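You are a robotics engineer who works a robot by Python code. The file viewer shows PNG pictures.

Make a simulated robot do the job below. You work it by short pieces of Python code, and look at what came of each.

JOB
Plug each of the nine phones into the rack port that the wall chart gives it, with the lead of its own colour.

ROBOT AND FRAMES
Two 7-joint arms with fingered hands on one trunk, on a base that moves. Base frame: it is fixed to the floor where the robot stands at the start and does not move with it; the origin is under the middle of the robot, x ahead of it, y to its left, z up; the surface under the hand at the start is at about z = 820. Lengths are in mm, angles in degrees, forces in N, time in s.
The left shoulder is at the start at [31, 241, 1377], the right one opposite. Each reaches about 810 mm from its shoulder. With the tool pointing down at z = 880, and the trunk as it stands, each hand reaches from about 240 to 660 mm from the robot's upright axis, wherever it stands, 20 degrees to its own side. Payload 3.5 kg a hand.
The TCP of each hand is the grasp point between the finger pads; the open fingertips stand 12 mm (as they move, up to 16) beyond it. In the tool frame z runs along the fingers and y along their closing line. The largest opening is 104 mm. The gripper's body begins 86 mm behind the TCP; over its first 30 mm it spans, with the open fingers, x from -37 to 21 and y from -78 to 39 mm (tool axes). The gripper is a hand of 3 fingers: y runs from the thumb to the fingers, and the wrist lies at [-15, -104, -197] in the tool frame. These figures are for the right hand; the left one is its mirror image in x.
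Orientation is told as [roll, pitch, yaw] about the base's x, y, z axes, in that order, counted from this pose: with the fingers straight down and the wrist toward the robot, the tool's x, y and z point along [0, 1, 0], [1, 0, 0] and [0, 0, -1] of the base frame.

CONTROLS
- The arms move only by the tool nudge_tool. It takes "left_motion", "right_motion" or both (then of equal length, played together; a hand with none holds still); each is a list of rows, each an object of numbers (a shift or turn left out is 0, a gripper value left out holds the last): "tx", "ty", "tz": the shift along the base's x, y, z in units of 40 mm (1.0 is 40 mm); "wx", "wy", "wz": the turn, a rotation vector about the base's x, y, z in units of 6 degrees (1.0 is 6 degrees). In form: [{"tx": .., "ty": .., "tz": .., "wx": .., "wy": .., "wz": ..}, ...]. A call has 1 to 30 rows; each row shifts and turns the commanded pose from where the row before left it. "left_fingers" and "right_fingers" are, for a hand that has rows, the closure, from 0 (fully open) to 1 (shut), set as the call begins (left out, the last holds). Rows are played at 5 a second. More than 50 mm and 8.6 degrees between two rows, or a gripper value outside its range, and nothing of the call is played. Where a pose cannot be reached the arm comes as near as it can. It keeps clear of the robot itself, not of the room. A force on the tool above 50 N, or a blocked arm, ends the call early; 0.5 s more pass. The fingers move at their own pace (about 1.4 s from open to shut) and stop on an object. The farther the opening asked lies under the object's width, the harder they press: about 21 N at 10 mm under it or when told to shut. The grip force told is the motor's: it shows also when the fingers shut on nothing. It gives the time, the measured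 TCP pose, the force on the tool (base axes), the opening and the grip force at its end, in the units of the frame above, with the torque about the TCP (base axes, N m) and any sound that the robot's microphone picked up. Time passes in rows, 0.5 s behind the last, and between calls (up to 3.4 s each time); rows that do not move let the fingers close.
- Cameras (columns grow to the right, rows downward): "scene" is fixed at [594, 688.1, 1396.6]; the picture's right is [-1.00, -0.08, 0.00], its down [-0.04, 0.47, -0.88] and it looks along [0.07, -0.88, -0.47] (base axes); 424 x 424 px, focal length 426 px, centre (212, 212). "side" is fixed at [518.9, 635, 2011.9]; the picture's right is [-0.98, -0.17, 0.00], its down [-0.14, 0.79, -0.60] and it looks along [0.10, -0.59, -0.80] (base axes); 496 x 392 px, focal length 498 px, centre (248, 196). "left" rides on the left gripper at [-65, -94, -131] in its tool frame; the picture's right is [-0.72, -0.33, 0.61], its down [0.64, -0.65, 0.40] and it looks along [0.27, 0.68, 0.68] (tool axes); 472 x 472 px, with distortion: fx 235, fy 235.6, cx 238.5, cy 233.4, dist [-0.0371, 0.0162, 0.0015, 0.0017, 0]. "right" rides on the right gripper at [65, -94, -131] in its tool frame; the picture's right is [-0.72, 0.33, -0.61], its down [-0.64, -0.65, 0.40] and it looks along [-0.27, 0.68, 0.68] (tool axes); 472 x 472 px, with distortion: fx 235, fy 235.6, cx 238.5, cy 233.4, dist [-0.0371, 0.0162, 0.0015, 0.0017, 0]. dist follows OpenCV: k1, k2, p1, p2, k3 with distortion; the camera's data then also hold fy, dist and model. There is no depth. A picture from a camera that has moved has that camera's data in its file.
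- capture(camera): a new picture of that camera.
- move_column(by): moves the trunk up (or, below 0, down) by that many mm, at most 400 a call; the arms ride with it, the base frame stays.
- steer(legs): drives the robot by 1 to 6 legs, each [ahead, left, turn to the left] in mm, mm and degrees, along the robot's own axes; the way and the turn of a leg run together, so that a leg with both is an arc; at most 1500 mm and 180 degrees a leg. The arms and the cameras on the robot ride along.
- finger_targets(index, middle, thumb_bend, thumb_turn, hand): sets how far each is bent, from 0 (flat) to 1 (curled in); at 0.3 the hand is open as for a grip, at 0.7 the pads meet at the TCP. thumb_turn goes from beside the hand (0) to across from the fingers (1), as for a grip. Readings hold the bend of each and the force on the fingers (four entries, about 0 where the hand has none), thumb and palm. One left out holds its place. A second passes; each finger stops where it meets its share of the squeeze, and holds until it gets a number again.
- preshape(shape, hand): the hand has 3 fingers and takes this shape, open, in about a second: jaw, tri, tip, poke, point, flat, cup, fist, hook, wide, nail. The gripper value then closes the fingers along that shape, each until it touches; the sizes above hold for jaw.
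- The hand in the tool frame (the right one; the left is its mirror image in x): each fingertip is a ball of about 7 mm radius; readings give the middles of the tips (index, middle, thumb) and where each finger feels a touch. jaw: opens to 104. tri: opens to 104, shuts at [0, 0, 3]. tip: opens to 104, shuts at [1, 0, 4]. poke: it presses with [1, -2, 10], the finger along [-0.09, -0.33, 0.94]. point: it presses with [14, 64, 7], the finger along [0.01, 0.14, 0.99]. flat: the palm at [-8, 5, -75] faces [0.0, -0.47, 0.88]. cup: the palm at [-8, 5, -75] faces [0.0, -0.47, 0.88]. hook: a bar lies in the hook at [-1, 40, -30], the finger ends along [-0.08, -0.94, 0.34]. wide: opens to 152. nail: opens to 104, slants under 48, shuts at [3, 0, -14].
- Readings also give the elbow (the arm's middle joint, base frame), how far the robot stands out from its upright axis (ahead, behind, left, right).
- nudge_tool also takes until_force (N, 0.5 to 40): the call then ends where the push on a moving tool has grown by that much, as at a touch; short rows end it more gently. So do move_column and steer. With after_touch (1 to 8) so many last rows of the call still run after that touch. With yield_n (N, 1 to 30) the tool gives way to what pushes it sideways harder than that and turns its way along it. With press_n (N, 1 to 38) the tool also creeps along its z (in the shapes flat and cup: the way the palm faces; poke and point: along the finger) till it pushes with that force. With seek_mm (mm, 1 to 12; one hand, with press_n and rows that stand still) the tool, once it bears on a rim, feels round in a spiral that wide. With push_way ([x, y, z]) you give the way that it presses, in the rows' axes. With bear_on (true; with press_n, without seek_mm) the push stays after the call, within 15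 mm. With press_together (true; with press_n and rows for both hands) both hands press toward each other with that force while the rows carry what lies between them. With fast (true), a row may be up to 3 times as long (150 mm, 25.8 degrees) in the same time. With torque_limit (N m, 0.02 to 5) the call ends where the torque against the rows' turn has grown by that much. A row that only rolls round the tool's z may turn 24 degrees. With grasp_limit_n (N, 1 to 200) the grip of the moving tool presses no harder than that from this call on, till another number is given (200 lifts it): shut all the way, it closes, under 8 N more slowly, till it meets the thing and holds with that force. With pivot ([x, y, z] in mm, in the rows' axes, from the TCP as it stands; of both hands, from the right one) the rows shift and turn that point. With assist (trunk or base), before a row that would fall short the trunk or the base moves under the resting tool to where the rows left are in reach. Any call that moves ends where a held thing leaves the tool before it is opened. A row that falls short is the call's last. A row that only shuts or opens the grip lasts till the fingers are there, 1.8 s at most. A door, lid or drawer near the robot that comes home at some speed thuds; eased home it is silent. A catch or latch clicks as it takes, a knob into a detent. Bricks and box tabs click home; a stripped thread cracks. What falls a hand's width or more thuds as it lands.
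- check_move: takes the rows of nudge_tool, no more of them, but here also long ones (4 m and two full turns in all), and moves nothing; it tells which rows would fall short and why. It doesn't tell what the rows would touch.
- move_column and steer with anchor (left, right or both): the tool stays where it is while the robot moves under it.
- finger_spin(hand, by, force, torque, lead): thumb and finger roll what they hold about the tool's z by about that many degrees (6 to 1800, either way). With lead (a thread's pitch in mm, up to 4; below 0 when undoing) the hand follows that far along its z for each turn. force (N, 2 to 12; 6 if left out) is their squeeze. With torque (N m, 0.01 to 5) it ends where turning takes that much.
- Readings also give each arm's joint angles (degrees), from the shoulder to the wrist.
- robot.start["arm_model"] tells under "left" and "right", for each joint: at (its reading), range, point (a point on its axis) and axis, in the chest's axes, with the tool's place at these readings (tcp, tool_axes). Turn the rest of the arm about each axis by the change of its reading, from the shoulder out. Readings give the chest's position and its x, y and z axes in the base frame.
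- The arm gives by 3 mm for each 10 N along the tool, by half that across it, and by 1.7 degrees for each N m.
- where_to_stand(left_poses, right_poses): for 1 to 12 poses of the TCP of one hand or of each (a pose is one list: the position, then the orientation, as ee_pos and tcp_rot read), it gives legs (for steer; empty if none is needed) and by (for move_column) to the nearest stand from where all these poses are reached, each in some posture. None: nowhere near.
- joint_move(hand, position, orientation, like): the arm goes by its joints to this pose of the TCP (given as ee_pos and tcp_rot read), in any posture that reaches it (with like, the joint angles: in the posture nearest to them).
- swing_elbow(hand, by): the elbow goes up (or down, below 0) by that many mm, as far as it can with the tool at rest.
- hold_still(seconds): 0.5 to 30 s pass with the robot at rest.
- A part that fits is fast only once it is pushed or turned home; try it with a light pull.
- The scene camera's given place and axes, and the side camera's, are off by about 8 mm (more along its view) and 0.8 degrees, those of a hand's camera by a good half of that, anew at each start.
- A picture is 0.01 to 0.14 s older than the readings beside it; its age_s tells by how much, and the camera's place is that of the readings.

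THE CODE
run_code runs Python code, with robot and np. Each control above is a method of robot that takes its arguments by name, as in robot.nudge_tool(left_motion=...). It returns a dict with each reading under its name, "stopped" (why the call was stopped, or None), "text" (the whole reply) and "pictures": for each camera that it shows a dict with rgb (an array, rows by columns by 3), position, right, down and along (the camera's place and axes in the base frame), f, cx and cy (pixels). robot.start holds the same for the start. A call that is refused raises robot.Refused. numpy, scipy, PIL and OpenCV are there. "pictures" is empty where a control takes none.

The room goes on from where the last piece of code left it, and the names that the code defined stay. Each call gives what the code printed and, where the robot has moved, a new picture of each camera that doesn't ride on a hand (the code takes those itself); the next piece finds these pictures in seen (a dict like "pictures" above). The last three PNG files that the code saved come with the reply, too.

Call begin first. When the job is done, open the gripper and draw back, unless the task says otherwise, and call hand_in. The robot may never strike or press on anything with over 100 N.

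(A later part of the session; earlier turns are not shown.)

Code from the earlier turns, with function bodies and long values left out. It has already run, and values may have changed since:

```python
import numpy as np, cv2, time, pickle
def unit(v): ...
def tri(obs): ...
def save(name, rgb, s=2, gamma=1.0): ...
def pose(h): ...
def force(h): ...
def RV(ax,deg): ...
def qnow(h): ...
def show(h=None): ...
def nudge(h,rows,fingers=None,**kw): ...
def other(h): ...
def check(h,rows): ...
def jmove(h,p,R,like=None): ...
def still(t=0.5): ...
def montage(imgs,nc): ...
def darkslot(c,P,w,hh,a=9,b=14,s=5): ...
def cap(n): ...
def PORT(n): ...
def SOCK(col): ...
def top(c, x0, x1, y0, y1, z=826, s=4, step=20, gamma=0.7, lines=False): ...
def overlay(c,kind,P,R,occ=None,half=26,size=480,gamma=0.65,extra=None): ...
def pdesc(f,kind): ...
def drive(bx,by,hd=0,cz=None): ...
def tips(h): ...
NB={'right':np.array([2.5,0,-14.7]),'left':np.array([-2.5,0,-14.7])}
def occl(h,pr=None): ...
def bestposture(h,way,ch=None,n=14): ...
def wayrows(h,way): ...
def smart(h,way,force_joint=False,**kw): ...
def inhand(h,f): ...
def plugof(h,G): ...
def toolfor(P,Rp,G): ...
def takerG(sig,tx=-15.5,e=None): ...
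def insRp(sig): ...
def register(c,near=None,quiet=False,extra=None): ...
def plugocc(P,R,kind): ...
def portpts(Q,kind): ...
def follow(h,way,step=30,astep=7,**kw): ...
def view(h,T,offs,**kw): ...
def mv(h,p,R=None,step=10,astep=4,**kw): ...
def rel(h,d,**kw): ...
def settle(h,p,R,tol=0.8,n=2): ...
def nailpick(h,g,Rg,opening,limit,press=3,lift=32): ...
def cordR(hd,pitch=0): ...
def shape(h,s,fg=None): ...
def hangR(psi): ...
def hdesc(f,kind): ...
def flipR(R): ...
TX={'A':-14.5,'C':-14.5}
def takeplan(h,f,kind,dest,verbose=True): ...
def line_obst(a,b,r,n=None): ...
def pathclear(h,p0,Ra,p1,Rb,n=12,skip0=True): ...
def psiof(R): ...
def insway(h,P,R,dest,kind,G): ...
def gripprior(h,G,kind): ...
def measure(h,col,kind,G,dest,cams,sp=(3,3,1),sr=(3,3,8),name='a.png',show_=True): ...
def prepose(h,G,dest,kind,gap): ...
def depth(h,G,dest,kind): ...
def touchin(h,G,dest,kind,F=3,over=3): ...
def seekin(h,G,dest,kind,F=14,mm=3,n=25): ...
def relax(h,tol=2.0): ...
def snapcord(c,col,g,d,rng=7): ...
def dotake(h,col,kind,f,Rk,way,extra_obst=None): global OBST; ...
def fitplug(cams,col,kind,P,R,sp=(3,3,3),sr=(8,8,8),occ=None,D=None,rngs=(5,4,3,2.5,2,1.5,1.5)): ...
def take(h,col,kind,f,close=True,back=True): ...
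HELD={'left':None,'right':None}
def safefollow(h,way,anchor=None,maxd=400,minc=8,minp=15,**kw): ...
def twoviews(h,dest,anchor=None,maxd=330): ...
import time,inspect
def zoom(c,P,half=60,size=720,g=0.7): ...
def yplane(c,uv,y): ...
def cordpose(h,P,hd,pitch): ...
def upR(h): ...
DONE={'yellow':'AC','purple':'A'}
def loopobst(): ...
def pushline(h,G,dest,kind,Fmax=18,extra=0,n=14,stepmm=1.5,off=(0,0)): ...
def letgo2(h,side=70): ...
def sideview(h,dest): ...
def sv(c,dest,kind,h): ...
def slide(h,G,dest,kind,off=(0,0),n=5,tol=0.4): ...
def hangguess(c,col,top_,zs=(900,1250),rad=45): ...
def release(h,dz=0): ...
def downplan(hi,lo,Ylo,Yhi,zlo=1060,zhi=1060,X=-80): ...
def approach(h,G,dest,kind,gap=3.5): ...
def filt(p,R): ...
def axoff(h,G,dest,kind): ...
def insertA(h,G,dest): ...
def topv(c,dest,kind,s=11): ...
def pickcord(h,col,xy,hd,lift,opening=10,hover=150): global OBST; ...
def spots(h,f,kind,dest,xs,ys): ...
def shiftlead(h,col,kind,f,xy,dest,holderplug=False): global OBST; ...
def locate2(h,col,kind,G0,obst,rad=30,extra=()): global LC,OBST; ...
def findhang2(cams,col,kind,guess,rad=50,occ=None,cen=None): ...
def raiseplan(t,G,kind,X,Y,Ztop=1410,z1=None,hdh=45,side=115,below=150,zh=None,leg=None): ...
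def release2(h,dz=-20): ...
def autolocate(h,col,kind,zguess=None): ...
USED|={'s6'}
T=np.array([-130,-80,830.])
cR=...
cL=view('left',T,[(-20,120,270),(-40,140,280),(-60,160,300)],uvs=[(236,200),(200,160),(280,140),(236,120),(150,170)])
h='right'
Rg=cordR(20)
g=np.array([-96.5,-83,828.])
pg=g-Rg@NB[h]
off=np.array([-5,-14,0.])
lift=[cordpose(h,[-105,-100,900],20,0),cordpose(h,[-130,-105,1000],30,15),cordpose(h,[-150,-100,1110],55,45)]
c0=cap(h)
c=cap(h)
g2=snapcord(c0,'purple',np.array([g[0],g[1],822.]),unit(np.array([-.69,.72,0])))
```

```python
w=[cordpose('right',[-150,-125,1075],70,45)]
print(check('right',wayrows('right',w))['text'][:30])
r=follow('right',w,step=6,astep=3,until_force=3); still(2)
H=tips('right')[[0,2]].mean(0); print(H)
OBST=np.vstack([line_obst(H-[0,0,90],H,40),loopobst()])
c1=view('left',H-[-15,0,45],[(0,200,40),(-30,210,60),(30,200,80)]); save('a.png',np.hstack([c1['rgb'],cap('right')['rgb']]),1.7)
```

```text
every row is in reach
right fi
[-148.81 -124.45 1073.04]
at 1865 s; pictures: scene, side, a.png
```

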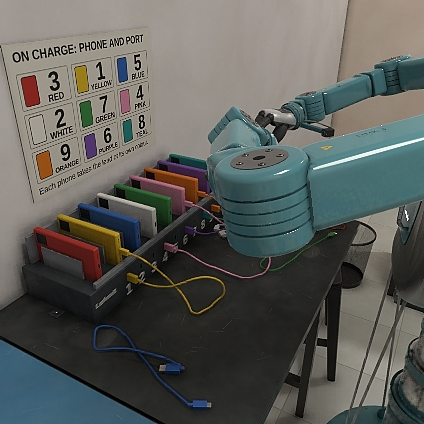

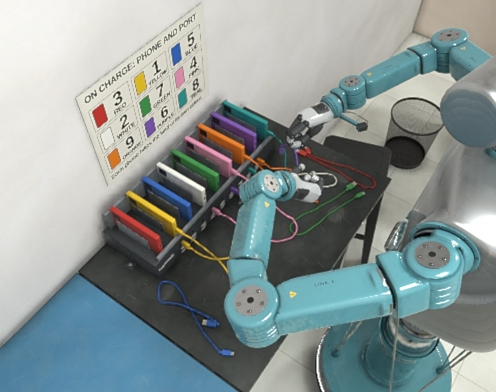

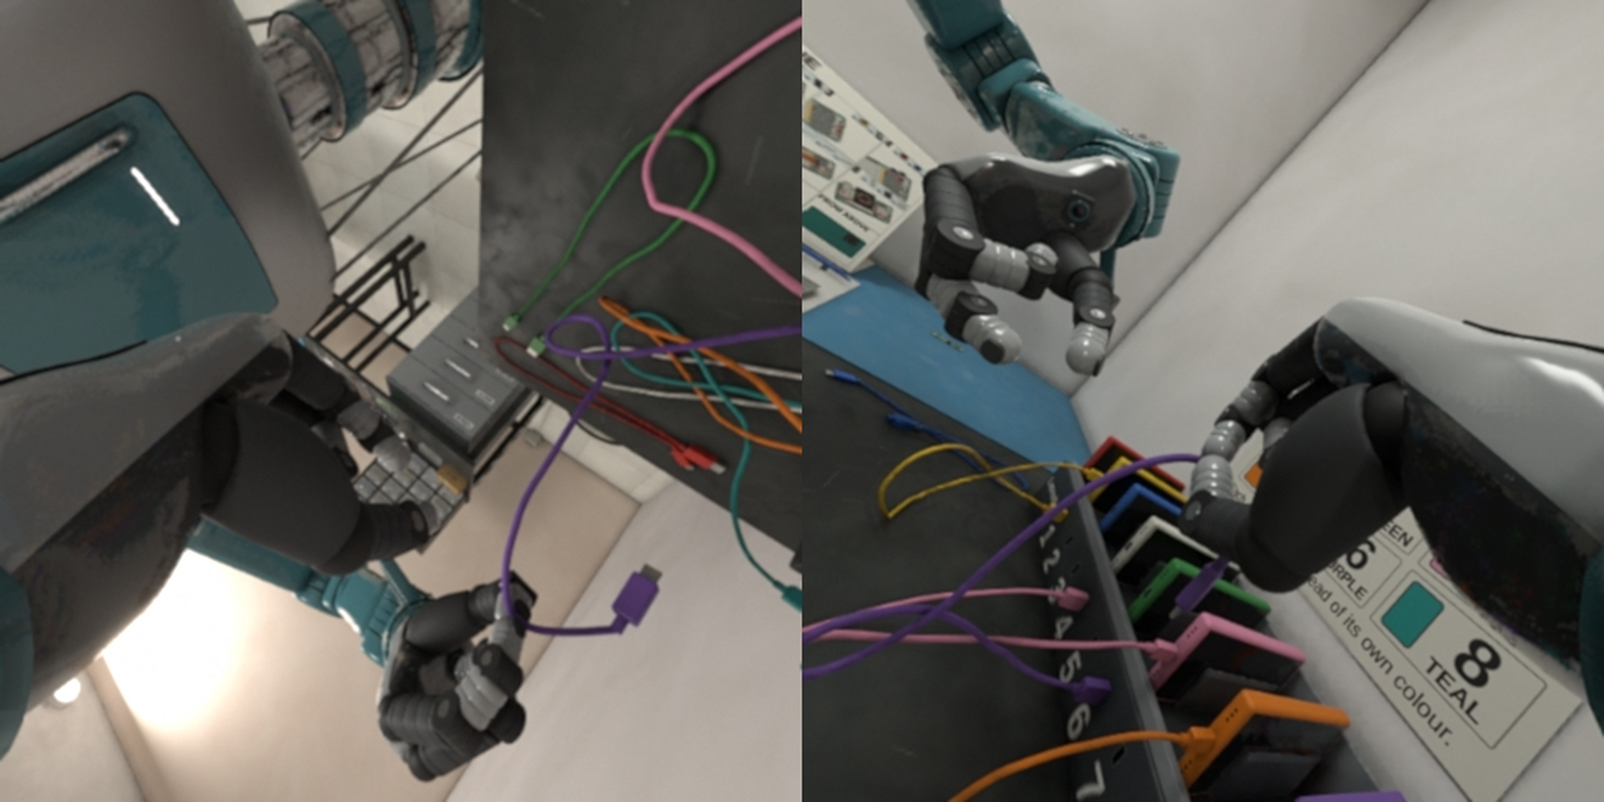

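```python
cr=cap('right'); PC,e=tri([(c1,np.array([636,600])/1.7),(cr,np.array([1200-802,585])/1.7)]); print(PC,e)
ob=np.vstack([line_obst(PC-[0,0,25],PC+[0,0,30],15),line_obst(H,H+[-70,10,-130],15),line_obst(H+[-70,10,-130],PORT(6)+[-30,0,0],15),loopobst()])
f=locate2('left','purple','C',PC,ob,rad=20,extra=[c1])
sc,Rk,way,qs=takeplan('left',f,'C',SOCK('purple')); print(sc)
spots('left',f,'C',SOCK('purple'),(-110,-150,-190,-220),(-130,-70,-20))
```

```text
[-110.24 -129.99 1026.35] [array([ 0. , -0.6]), array([ 0.5, -0.3])]
  psi scores [(177, 1.25), (14, 1.05), (52, 1.23), (69, 1.21), (75, 1.21), (100, 1.3), (120, 1.27), (124, 1.28), (171, 1.22)]
  cen [-111.2 -129.  1026.6] X [ 0.02 -0.02 -1.  ] psi 102 q 0.57 sd [0.3 0.1 0.4 4.2 1.3 0.5] views [126, 65, 103]
  option psi 102 score -99 pair -99 None
  option psi -78 score -99 pair -99 None
-114
-110 [(-130, -99, None), (-70, 2, 102), (-20, 2, 102)]
-150 [(-130, 4, -78), (-70, 15, -78), (-20, 17, -78)]
-190 [(-130, 25, -78), (-70, 25, -78), (-20, 23, -78)]
-220 [(-130, 31, -78), (-70, 29, -78), (-20, 29, -78)]
at 1873 s; pictures: scene, side, b.png
```

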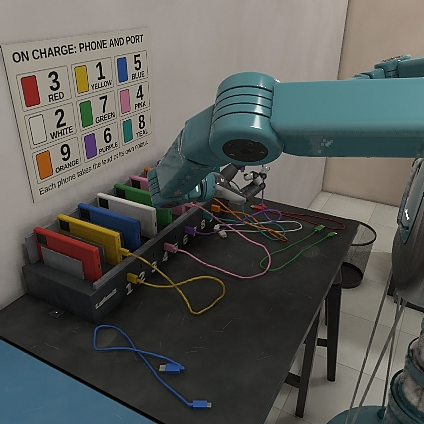

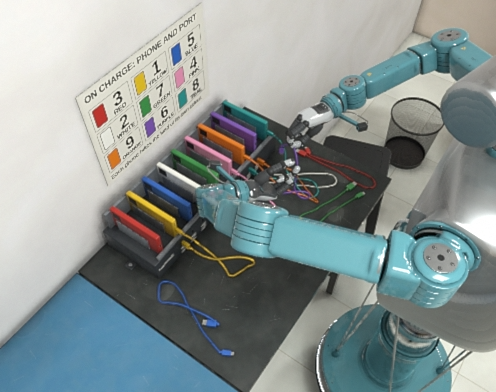

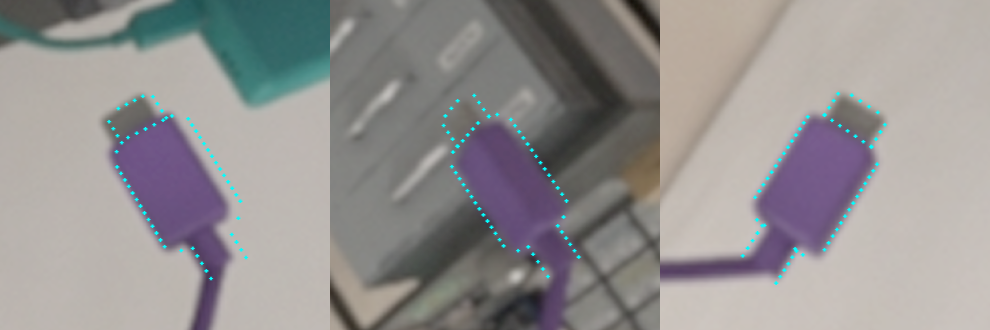

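```python
print(pose('left')); OBST=np.zeros((0,4))
rel('left',[0,60,50],step=15); rel('left',[0,90,30],step=20)
D=np.array([-55,12,-8.]); r=rel('right',D,step=5,until_force=2.5); still(2); H=tips('right')[[0,2]].mean(0); PC=PC+D
ob=np.vstack([line_obst(PC-[0,0,25],PC+[0,0,30],15),line_obst(H,H+[-50,10,-130],15),line_obst(H+[-50,10,-130],PORT(6)+[-30,0,0],15),loopobst()])
Rk=hangR(116); Rk=flipR(Rk) if psiof(Rk)>0 else Rk; print(psiof(Rk))
Gt=takerG(1,TX['C']); p,Rt=toolfor(PC-[0,0,11],Rk,Gt); way=[(p-70*Rt[:,2]+[0,60,0],Rt),(p-55*Rt[:,2],Rt),(p,Rt)]+insway('left',PC-[0,0,11],Rk,SOCK('purple'),'C',Gt)
sc,qs=bestposture('left',way,n=8); print(sc,qs[0].round(),qnow('left').round())
print(pathclear('left',*way[1],*way[2]), check('left',wayrows('left',way))['text'][:200])
```

```text
(array([-179.88,  -71.43, 1063.4 ]), array([[-0.85, -0.34, -0.41],
       [ 0.51, -0.34, -0.79],
       [ 0.13, -0.88,  0.46]]))
-64.0
19.153855565818574 [ 66.  16. -36.  64.  93. -96. -13.] [ 108.   36. -144.   66. -165. -100.   59.]
(np.float64(134.55243508255592), np.float64(33.44513298112322)) left hand would fall short: row 1, 5, 6, 7 (row 1: joint 3, 5 at its end (1 is at the shoulder); short by 111.0 mm and 100.0 degrees; another posture of the arm reaches the last pose; with assist the
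at 1881 s; pictures: scene, side
```

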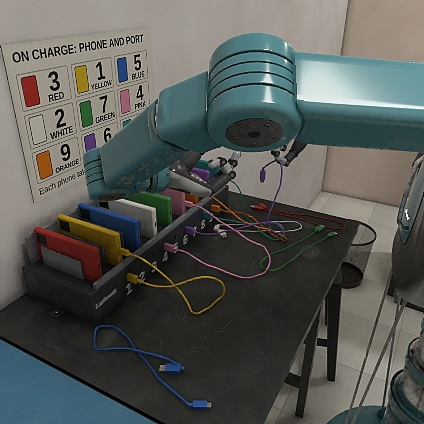

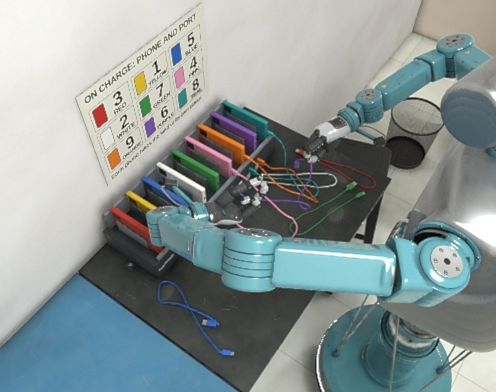

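```python
rel('left',[0,80,60],step=20)
ph=np.array([-150,140,1170.]); sc2,qs2=bestposture('left',[(ph,Rt)]+way,n=8); print(sc2,qs2[0].round())
jmove('left',ph,Rt,qs2[0]); show()
print(check('left',wayrows('left',way))['text'][:100])
OBST=ob; follow('left',[way[0]],step=20); still(0.8); ca=cap('left'); follow('left',[way[1]],step=10); still(0.8); cb=cap('left'); cr=cap('right')
f=findhang2([ca,cb],'purple','C',PC,rad=20,occ=occl('left')); print(hdesc(f,'C'))
save('a.png',montage([overlay(k,'C',f['P'],f['R'],None,half=30,size=400) for k in (ca,cb,cr)],3),1)
```

```text
14.50046815837031 [  84.   45.  -58.   65.  126. -100.  -21.]
left p [-150.2  139.5 1170.2] y [ 0.44 -0.9  -0.  ] z [-0.58 -0.28 -0.77] F [0.2 0.8 0.1] w 20.8 gf 0.1 q [  84.   45.  -59.   65.  126. -100.  -21.]
right p [-197.5 -104.1 1055.5] y [0.24 0.66 0.71] z [ 0.24  0.67 -0.7 ] F [-0.5 -0.2 -0.9] w 0.1 gf 14.2 q [ 68.  52. -88. 121.  -7.  -0.  73.]
left hand would fall short: row 5, 6, 7 (row 5: the arm would meet the other arm; short by 26.0 mm a
  psi scores [(3, 1.17), (19, 1.12), (38, 1.03), (67, 1.15), (84, 1.23), (105, 1.23), (118, 1.25), (128, 1.25), (138, 1.25)]
cen [-166.4 -114.3 1020.8] X [-0.    0.01 -1.  ] psi 123 q 0.55 sd [1.5 0.9 0.7 5.2 2.1 2.5]
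at 1894 s; pictures: scene, side, a.png
```

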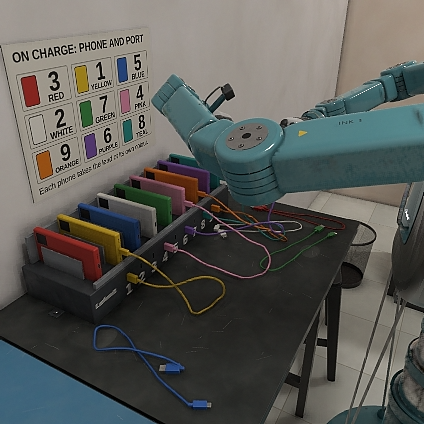

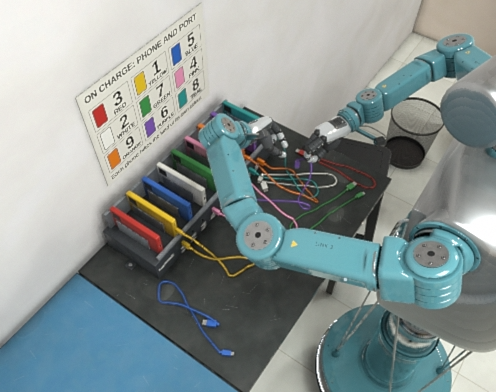

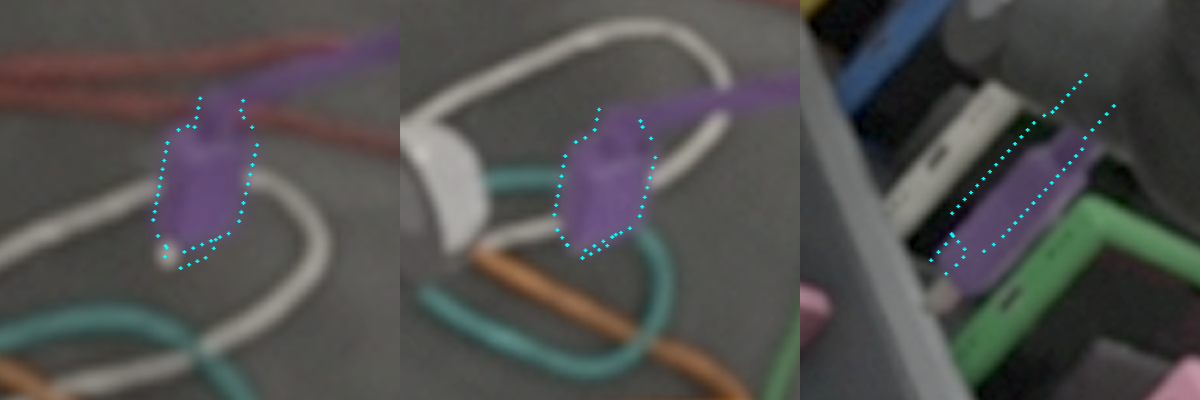

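```python
f=findhang2([ca,cb,cr],'purple','C',PC,rad=20,occ=occl('left'),cen=f['P']+[0,-1.5,10]); print(hdesc(f,'C'))
ims=[overlay(k,'C',f['P'],f['R'],None,half=30,size=400) for k in (cb,cr)]
if psiof(f['R'])>0: f['R']=flipR(f['R'])
print(psiof(f['R']))
pt,Rt=toolfor(f['P'],f['R'],Gt); print(check('left',wayrows('left',[(pt,Rt)]))['text'][:100])
G,im=take('left','purple','C',f); GC=gripprior('left',G,'C')
ims+=[cv2.resize(im,(400,400)),overlay(cap('left'),'C',*plugof('left',GC),occl('left'),half=35,size=400,extra=tips('left'))]
save('a.png',montage(ims,4),1)
```

```text
psi scores [(11, 0.95), (28, 0.98), (36, 0.97), (76, 1.0), (102, 1.2), (109, 1.24), (114, 1.27), (137, 1.26), (140, 1.25)]
cen [-167.  -118.  1015.5] X [ 0.01  0.03 -1.  ] psi 115 q 0.56 sd [0.5 0.4 0.2 3.5 1.1 1.7]
-65.0801953800633
every row is in reach
left fingertips at the last pose, as now bent (base frame): [[545.0, -222.0, 1
 take: tips in plug [[-12.1, 0.8, 17.0], [-13.1, 0.5, -17.3]] q 0.5
 take: tips in plug [[-12.4, 0.0, 17.5], [-13.3, -0.3, -16.9]] q 0.52
 take: tips in plug [[-14.8, -0.7, 16.5], [-15.7, -1.2, -17.8]] q 0.53
 shut: w 2.7 gf 21.8 touch [[-0.6, 3.0, 4.2], None, [-0.3, -4.0, 2.4]] [[-1.0, 7.1, 3.7], [9.0, -3.6, -58.4], [1.9, -8.7, 2.2]]
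at 1902 s; pictures: scene, side, a.png
```

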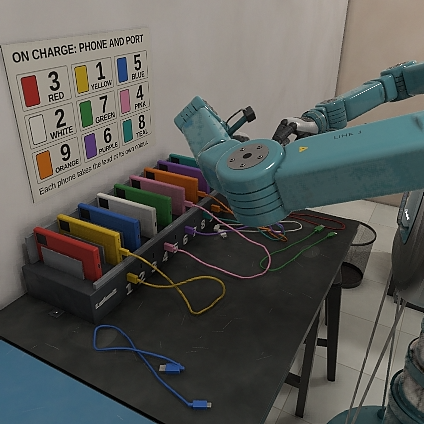

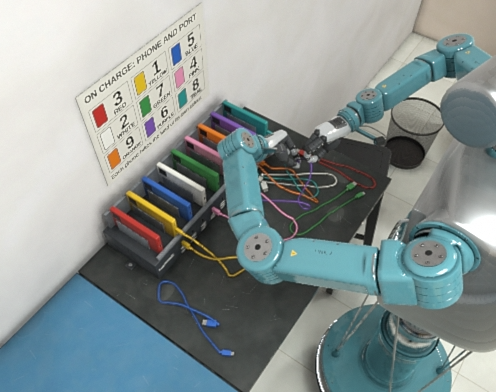

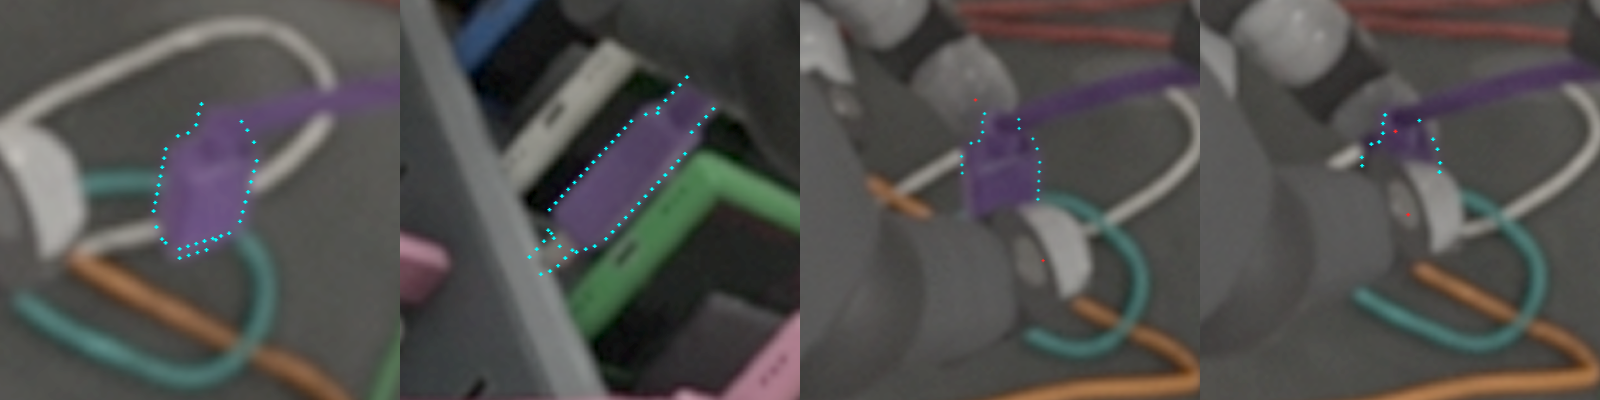

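```python
HELD['left']=(GC,'C'); OBST=np.zeros((0,4))
nudge('right',[{}]*5,fingers=0.68); p,R=pose('right'); mv('right',p-45*R[:,2]+[0,-10,0],step=7,until_force=3); rel('right',[0,-150,10],step=20); shape('right','tip',0.8)
still(0.5); save('b.png',np.hstack([cap('left')['rgb'],cap('right')['rgb']]),1.3)
dest=SOCK('purple'); anchor=PORT(6)+[-32,0,0]; Ri=insRp(1); P,R=plugof('left',GC)
way=[toolfor(P+[10,-10,0],RV([0,0,1],45)@R,GC),toolfor(np.array([-90,-160,1020.]),Ri,GC),toolfor(dest+[-55,0,25],Ri,GC),prepose('left',GC,dest,'C',12)]
r=safefollow('left',way,anchor=anchor,minc=3,step=10,astep=4); print(settle('left',*way[-1]))
OBST=loopobst()
cams=twoviews('right',dest); print(len(cams))
f,cs=measure('left','purple','C',GC,dest,cams,sp=(3,3,1),sr=(6,3,12))
```

```text
[ 0.2  0.7 -0.4]
2
  register: only 1
  register: only 1
  cen [ -28.1 -183.   929.2] head 0.5 pitch -0.4 roll 93.0 q 0.61 sd [0.4 0.4 0.4 4.9 2.  3.6] tip-dest [-15.6  -0.8  -0.9] balls [[-12.3, -1.0, 5.9], [-11.4, 1.4, -10.0]]
at 1933 s; pictures: scene, side, b.png, a.png
```

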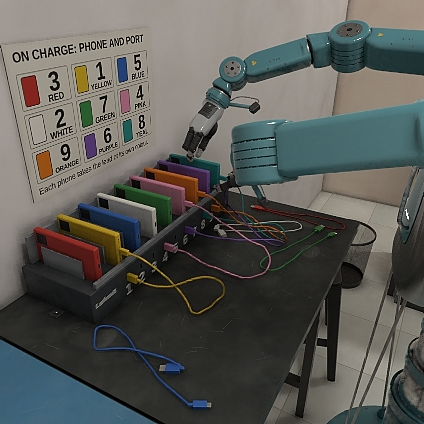

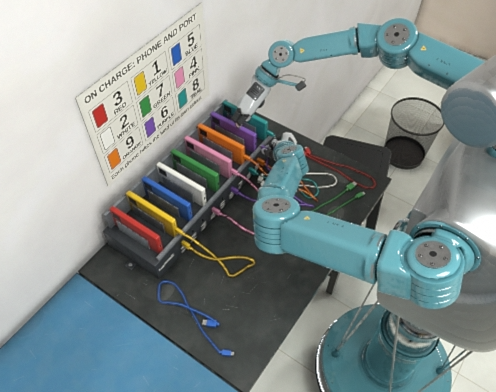

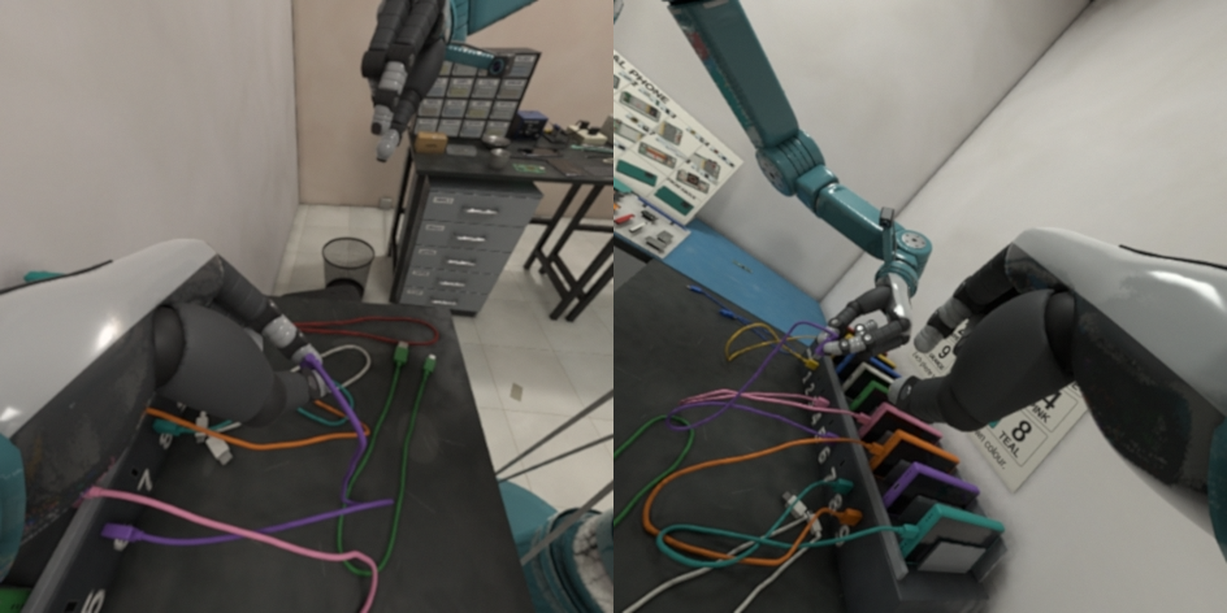

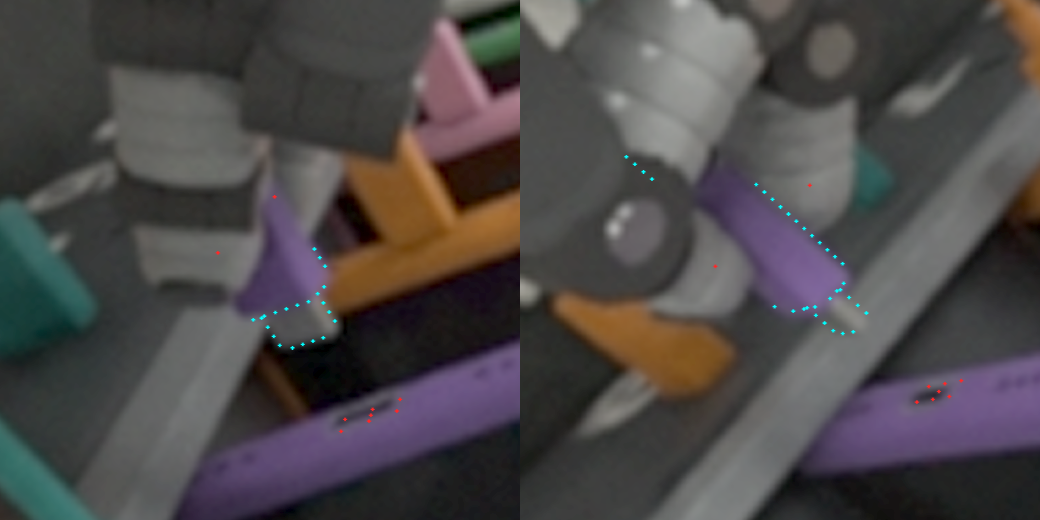

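```python
code='''
def reg1(c,dest,kind):
    Q,sc=darkslot(c,dest,5,12.6,9,13) if kind=='A' else darkslot(c,dest,3,8.4,6.5,10)
    if sc<0.5 or np.linalg.norm(Q-dest)>5: print('  reg1 failed',round(sc,2),(Q-dest).round(1)); return c
    u=unit(dest-c['position']); d=Q-dest; d=d-u*(d@u); c=dict(c); c['position']=c['position']-d
    print('  reg1',round(sc,2),(-d).round(1)); return c
def measure(h,col,kind,G,dest,cams,sp=(3,3,1),sr=(3,3,8),name='a.png',show_=True):
    P,R=plugof(h,G); cs=[reg1(register(k,dest,extra=plugocc(P,R,kind)),dest,kind) for k in cams]; best=[]
    for dx,dy in ((0,0),(3,0),(-3,0),(0,3),(0,-3)):
        if dx and sp[0]<2 or dy and sp[1]<2: continue
        f=fitplug(cs,col,kind,P+R@[dx,dy,0],R,sp=(sp[0],sp[1],max(sp[2],1.5)),sr=sr,occ=occl(h)); best.append((f['q']-0.002*(dx*dx+dy*dy),f))
    f=max(best,key=lambda x:x[0])[1]; Rm=f['R']
    print(' ',pdesc(f,kind),'tip-dest',(f['tip']-dest).round(1),'balls',((tips(h)-f['P'])@Rm)[[0,2]].round(1).tolist())
    if show_: save(name,montage([overlay(k,kind,f['P'],f['R'],occl(h),half=36,size=480,extra=np.vstack([tips(h)[[0,2]],portpts(dest,kind)])) for k in cs],len(cs)),1)
    return f,cs
'''
open('lib39.py','w').write(code); exec(code)
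f,cs=measure('left','purple','C',GC,dest,cams,sp=(3,3,1),sr=(6,3,12))
```

```text
register: only 1
  reg1 0.74 [ 0.7 -0.1  0.6]
  register: only 1
  reg1 0.9 [0.5 1.1 0.7]
  cen [ -27.1 -182.1  929.8] head 0.2 pitch -1.9 roll 92.5 q 0.69 sd [0.4 0.4 0.4 4.5 1.8 3.1] tip-dest [-14.5   0.1  -0.7] balls [[-13.3, -1.7, 6.9], [-12.6, 0.8, -9.0]]
at 1933 s; pictures: a.png
```

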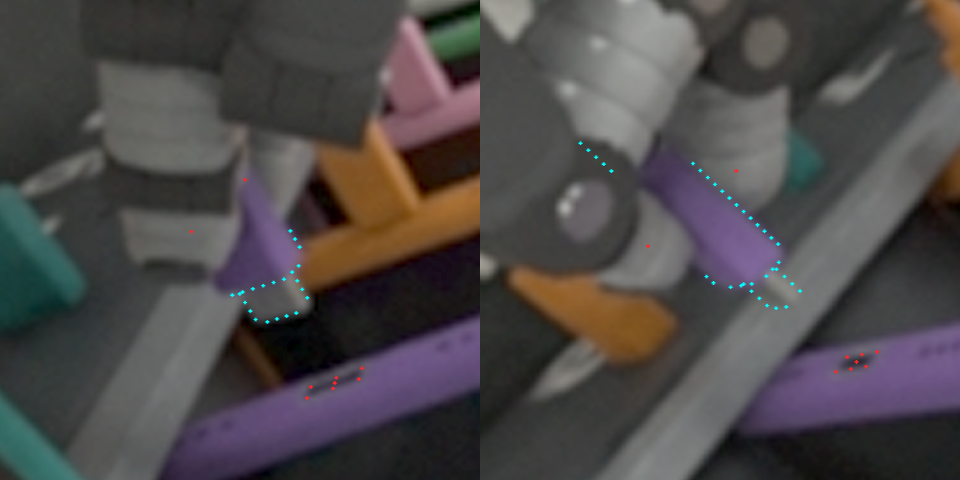

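```python
code='''
def startC(h,G,dest,off=(0,0.5)):
    o=other(h); approach(h,G,dest,'C',4)
    c2=cap(o); c1=sideview(o,dest); ims=[topv(c2,dest,'C')]+([sv(c1,dest,'C',o)] if c1 is not None else [])
    touchin(h,G,dest,'C',F=2.5,over=3.5)
    pushline(h,G,dest,'C',Fmax=4.0,off=off,n=3)
    ims+=[sv(cap(o),dest,'C',o)]; save('a.png',np.hstack(ims),1)
'''
open('lib40.py','w').write(code); exec(code)
GC=inhand('left',f); HELD['left']=(GC,'C'); startC('left',GC,dest)
```

```text
at [-4.3  0.1 -0.1]
 touch: [ 0.1 -0.4  0.1] [-1.2 -0.1  0.2] stopped 
    [0.5, -0.6, 0.0] [-4.6, 1.2, 0.1]
at 1941 s; pictures: scene, side, a.png
```

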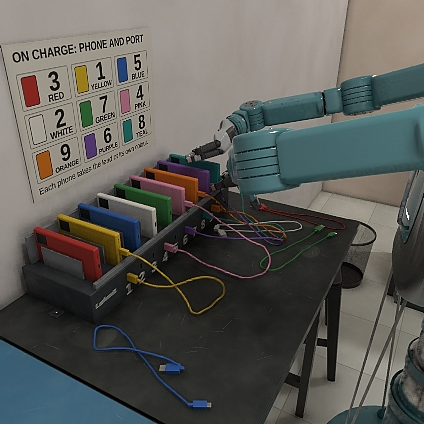

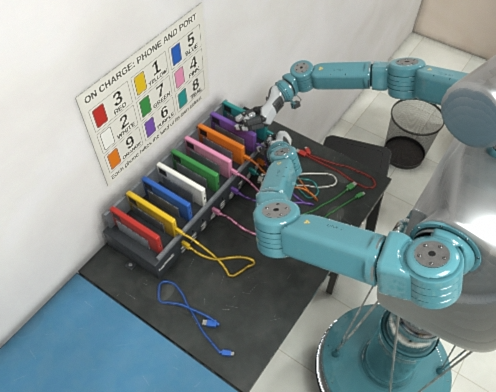

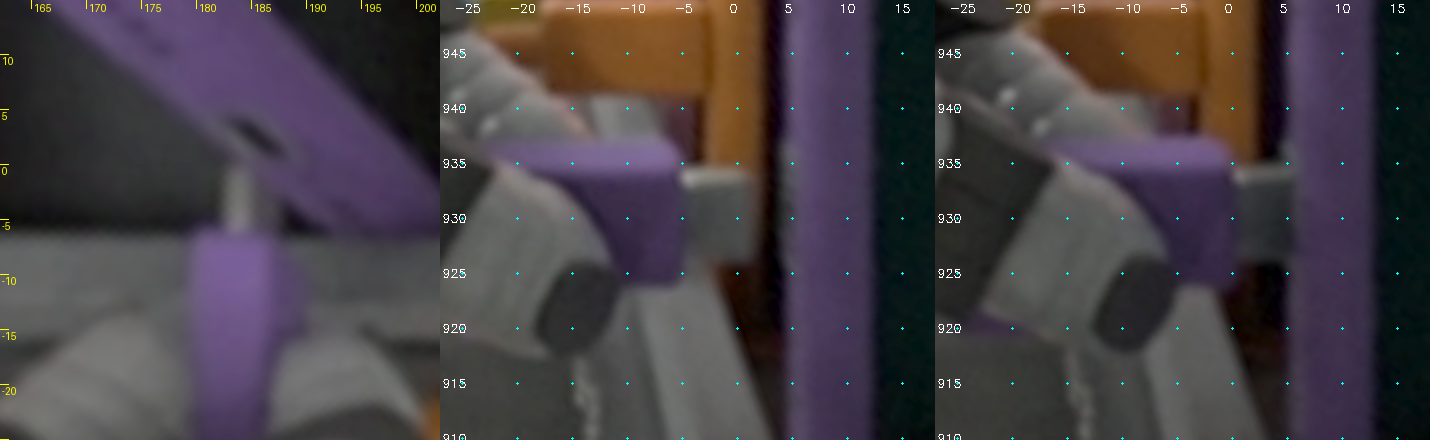

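```python
code='''
def seekC(h,G,dest,off=(0,0.7)):
    o=other(h); d=depth(h,G,dest,'C'); rel(h,[-1.5,off[0]-d[1],off[1]-d[2]],step=1)
    seekin(h,G,dest,'C',F=7,mm=1.5); still(0.5); ims=[sv(cap(o),dest,'C',o)]; d=depth(h,G,dest,'C')
    e=np.array([0,(off[0]-d[1])*0.6,(off[1]-d[2])*0.9])
    if np.abs(e).max()>0.6: rel(h,e,step=1); still(0.5)
    print(depth(h,G,dest,'C'),force(h).round(1)); ims+=[sv(cap(o),dest,'C',o)]; save('a.png',np.hstack(ims),1)
'''
open('lib41.py','w').write(code); exec(code)
seekC('left',GC,dest,off=(-0.2,1.0))
```

```text
seek: [1.8 0.6 0.3] [-2.2 -2.   0.1] heard None | None | {}
[1.9 0.8 0.6] [-3.4 -1.8 -0.2]
at 1959 s; pictures: scene, side, a.png
```

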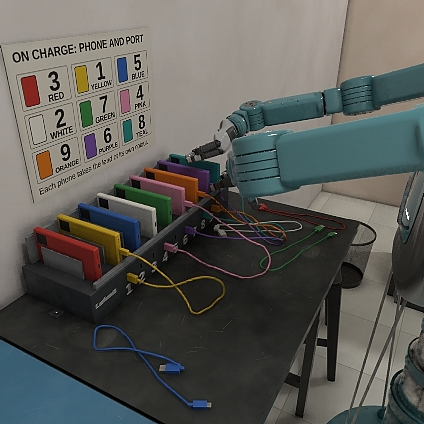

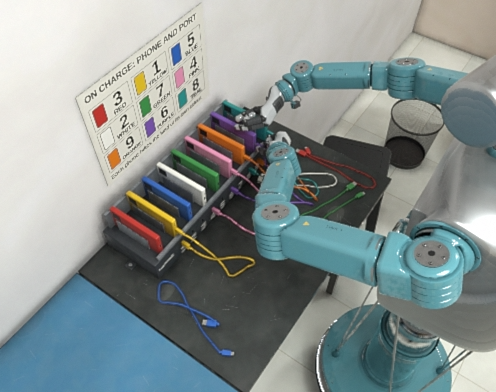

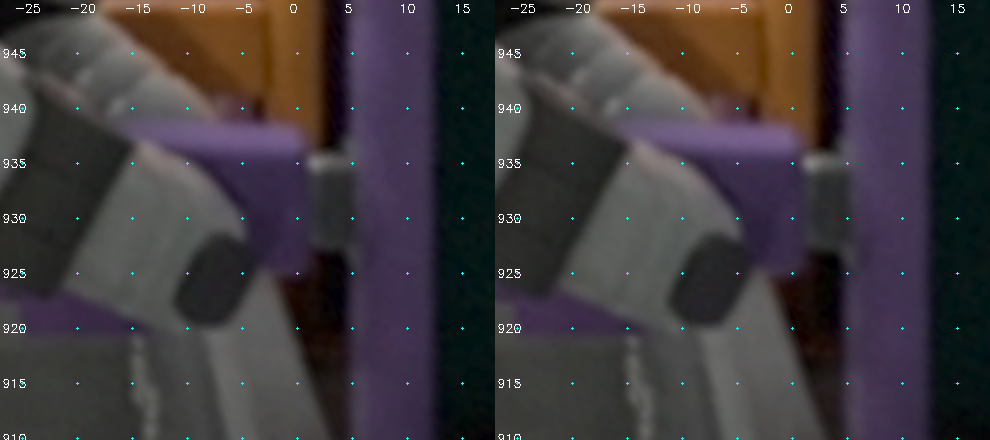

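```python
snap=pushline('left',GC,dest,'C',Fmax=16,off=(0.2,0.5),n=10); print(snap)
save('a.png',sv(cap('right'),dest,'C','right'),1)
```

```text
[2.0, 0.2, 0.4] [-7.3, -0.3, -0.7] 
    [2.4, -0.2, 0.2] [-10.3, 0.6, 1.0] 
    [2.7, -0.2, 0.2] [-11.3, -0.2, 0.3] 
    [3.9, -0.3, -0.1] [-12.8, 0.8, -0.2] 
    [7.0, 1.5, -0.4] [-8.6, -0.9, -0.3] snap
True
at 1964 s; pictures: scene, side, a.png
```

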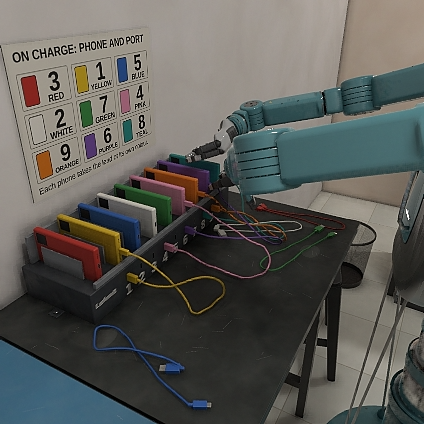

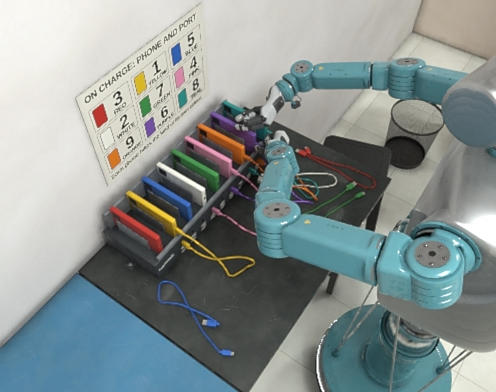

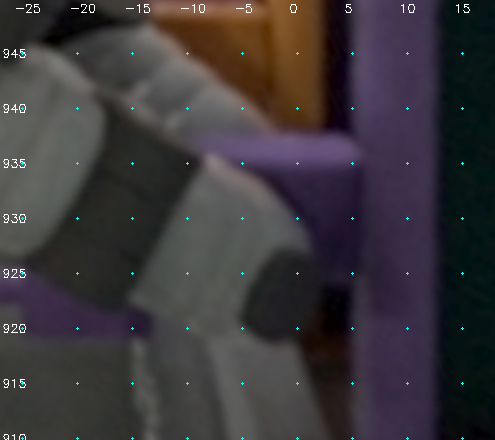

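```python
print(relax('left')); OBST=np.zeros((0,4))
rel('right',[-10,-40,70],step=15); rel('right',[-100,-120,20],step=25)
letgo2('left',100); USED|={'s7'}; DONE['purple']='AC'; OBST=loopobst(); rel('left',[-30,150,50],step=25)
cR=view('right',np.array([-200,-230,830.]),[(0,-30,330),(-30,-60,340),(30,-60,340),(0,-120,350)],uvs=[(236,200),(280,160),(200,140),(236,120)])
save('a.png',top(cR,-370,20,-400,0,z=822,s=2.3),1); show(); print(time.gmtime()[3:5])
```

```text
[-0.1 -2.  -0.4]
left p [ -78.4   70.2 1102.9] y [-0.01 -1.    0.04] z [ 0.79 -0.03 -0.62] F [-0.  -0.9 -0.3] w 20.5 gf 0.0 q [ 124.   56. -131.  119.   44.  -11.   -6.]
right p [-107.3 -221.  1018.5] y [-0.38  0.5  -0.78] z [ 0.67 -0.43 -0.61] F [-0.1 -0.   0.7] w 21.6 gf 0.1 q [ 109.   23. -113.  103. -100.   69.  125.]
(4, 54)
at 1984 s; pictures: scene, side, a.png
```

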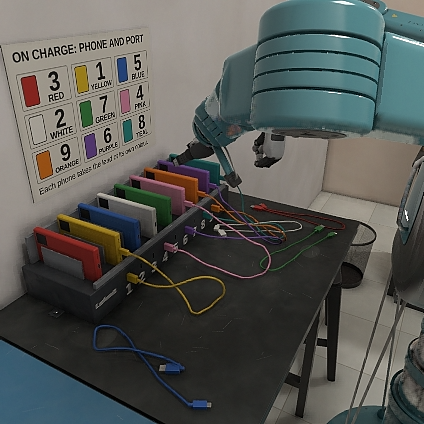

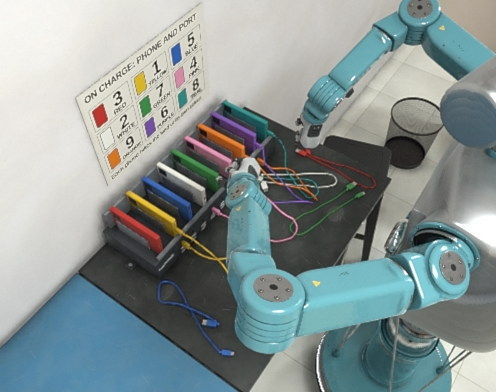

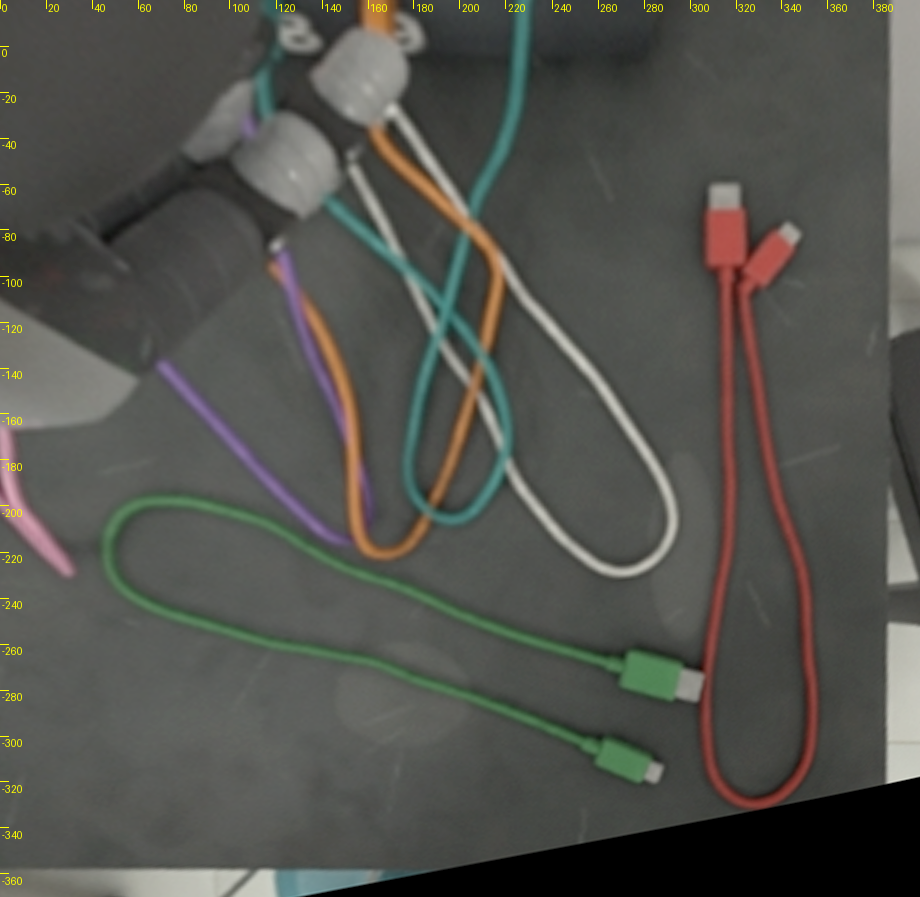

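```python
OBST=np.zeros((0,4)); rel('right',[0,-60,50],step=20); rel('left',[-40,60,20],step=25)
lift=[cordpose('right',[-225,-313,900],75,0),cordpose('right',[-190,-300,1000],65,10),cordpose('right',[-150,-280,1130],55,30),cordpose('right',[-140,-200,1350],45,40)]
Rg=cordR(78); pg=np.array([-232,-313,828.])-Rg@NB['right']
print(bestposture('right',[(pg+[0,0,150],Rg),(pg,Rg)]+lift)[0])
pickcord('right','red',(-232,-313),78,lift)
r=follow('right',lift[:3],step=7,astep=3,until_force=4); still(0.5)
save('a.png',cap('right')['rgb'],1.3)
```

```text
19.875894761409214
 snap -0.8 [-0.1 -0.7 -0.3]
 at [-232.3 -313.8  822. ]
 down: err [-0.3 -0.1  0.1] tip z [827.3 828. ] F [-1.8  0.6  3.7] touch [[6.5, 15.1, -6.2], None, None] 
 shut: w 0.0 gf 13.5 tip z [828.1 830.1] touch [[7.0, 8.5, -5.9], None, None] 
 up: w 0.0 gf 13.9 touch None
at 2020 s; pictures: scene, side, b.png, a.png
```

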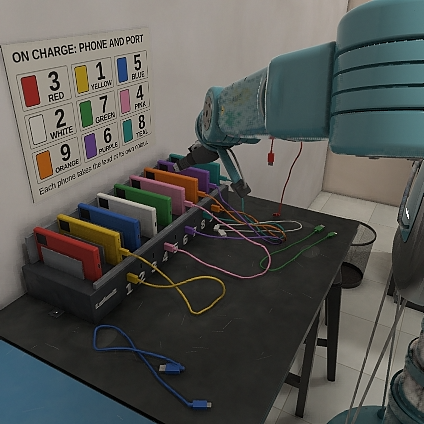

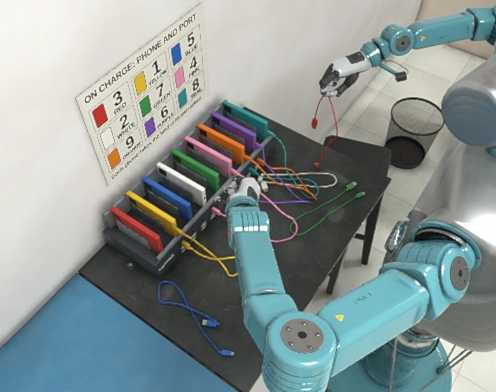

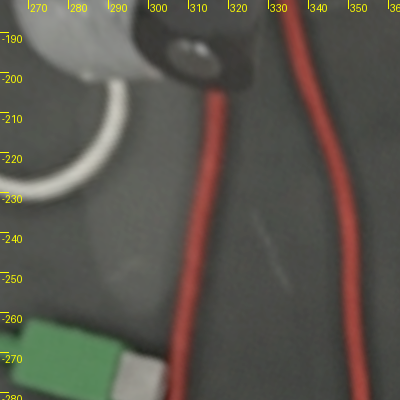

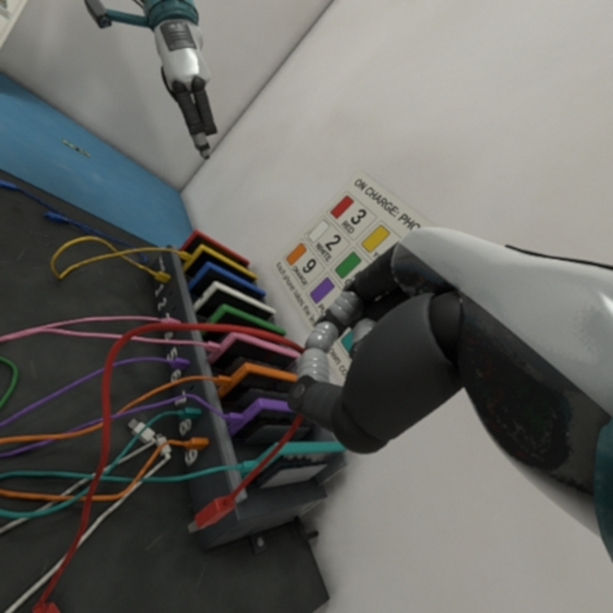

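```python
r=follow('right',[cordpose('right',[-150,-295,1260],50,38),cordpose('right',[-150,-290,1370],45,40),cordpose('right',[-170,-140,1370],45,40)],step=8,astep=3)
drive(-612,135); still(5)
top_=tips('right')[[0,2]].mean(0); print(top_)
f=autolocate('left','red','C',zguess=1370-345)
sc,Rk,way,qs=takeplan('left',f,'C',SOCK('red')); print(sc); show()
```

```text
base [-611.   137.2    0.4] chest [-582.  138. 1265.]
[-152.97  -26.48 1367.64]
  psi scores [(163, 1.49), (164, 1.48), (64, 0.99), (73, 1.03), (79, 1.03), (106, 1.03), (136, 1.18), (159, 1.5), (160, 1.5)]
  cen [-171.    -5.6 1038.1] X [-0.02 -0.03 -1.  ] psi 161 q 0.70 sd [0.3 0.3 0.2 2.1 0.7 1.1] views [121, 72]
  option psi 161 score -99 pair -99 None
  option psi -19 score 32 pair 181 [ 61.  12. -67. 102.  44. -57.  74.]
32.159493727690986
left p [ -40.5   -6.3 1067. ] y [-0.21 -0.93  0.31] z [ 0.26 -0.36 -0.9 ] F [-0.2  0.1  0.4] w 20.5 gf 0.1 q [ 86.  -2. -80.  46. 120. -48. -77.]
right p [-142.9  -21.6 1358.5] y [0.54 0.54 0.64] z [ 0.45  0.46 -0.77] F [-0.   0.8  0.4] w 0.0 gf 14.0 q [ 170.   60. -142.  118.  -49.   16.  174.]
at 2043 s; pictures: scene, side, b.png
```

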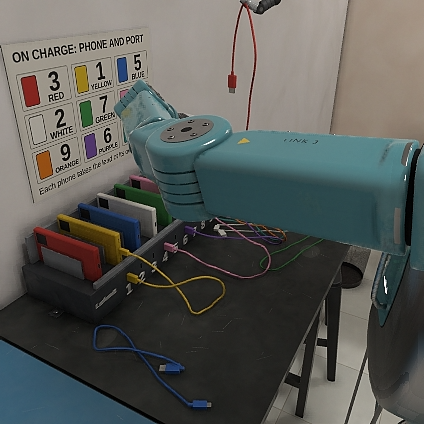

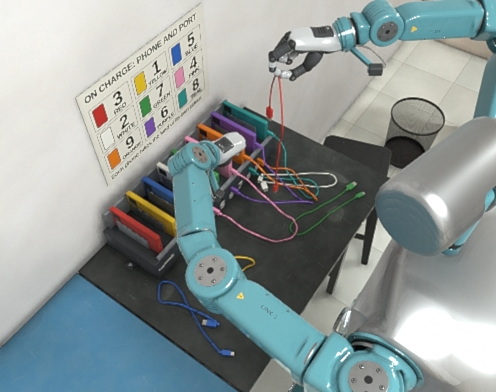

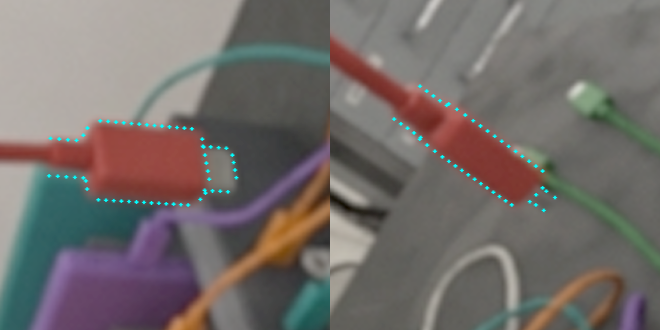

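```python
GC=dotake('left','red','C',f,Rk,way,extra_obst=loopobst()); print(GC)
if GC is not None:
    HELD['left']=(GC,'C'); OBST=np.zeros((0,4))
    wl,wr,ok=raiseplan('left',GC,'C',-105,90,Ztop=1460,side=130,below=275,zh=[1310,1270,1210]); print(ok)
```

```text
refit cen [-171.8   -6.8 1037.9] X [-0.02 -0.05 -1.  ] psi -22 q 0.38 sd [1.1 0.6 0.7 5.2 1.7 1.7] moved [-0.8 -1.4 -0.3]
 poor fit
None
at 2050 s; pictures: scene, side, a.png
```

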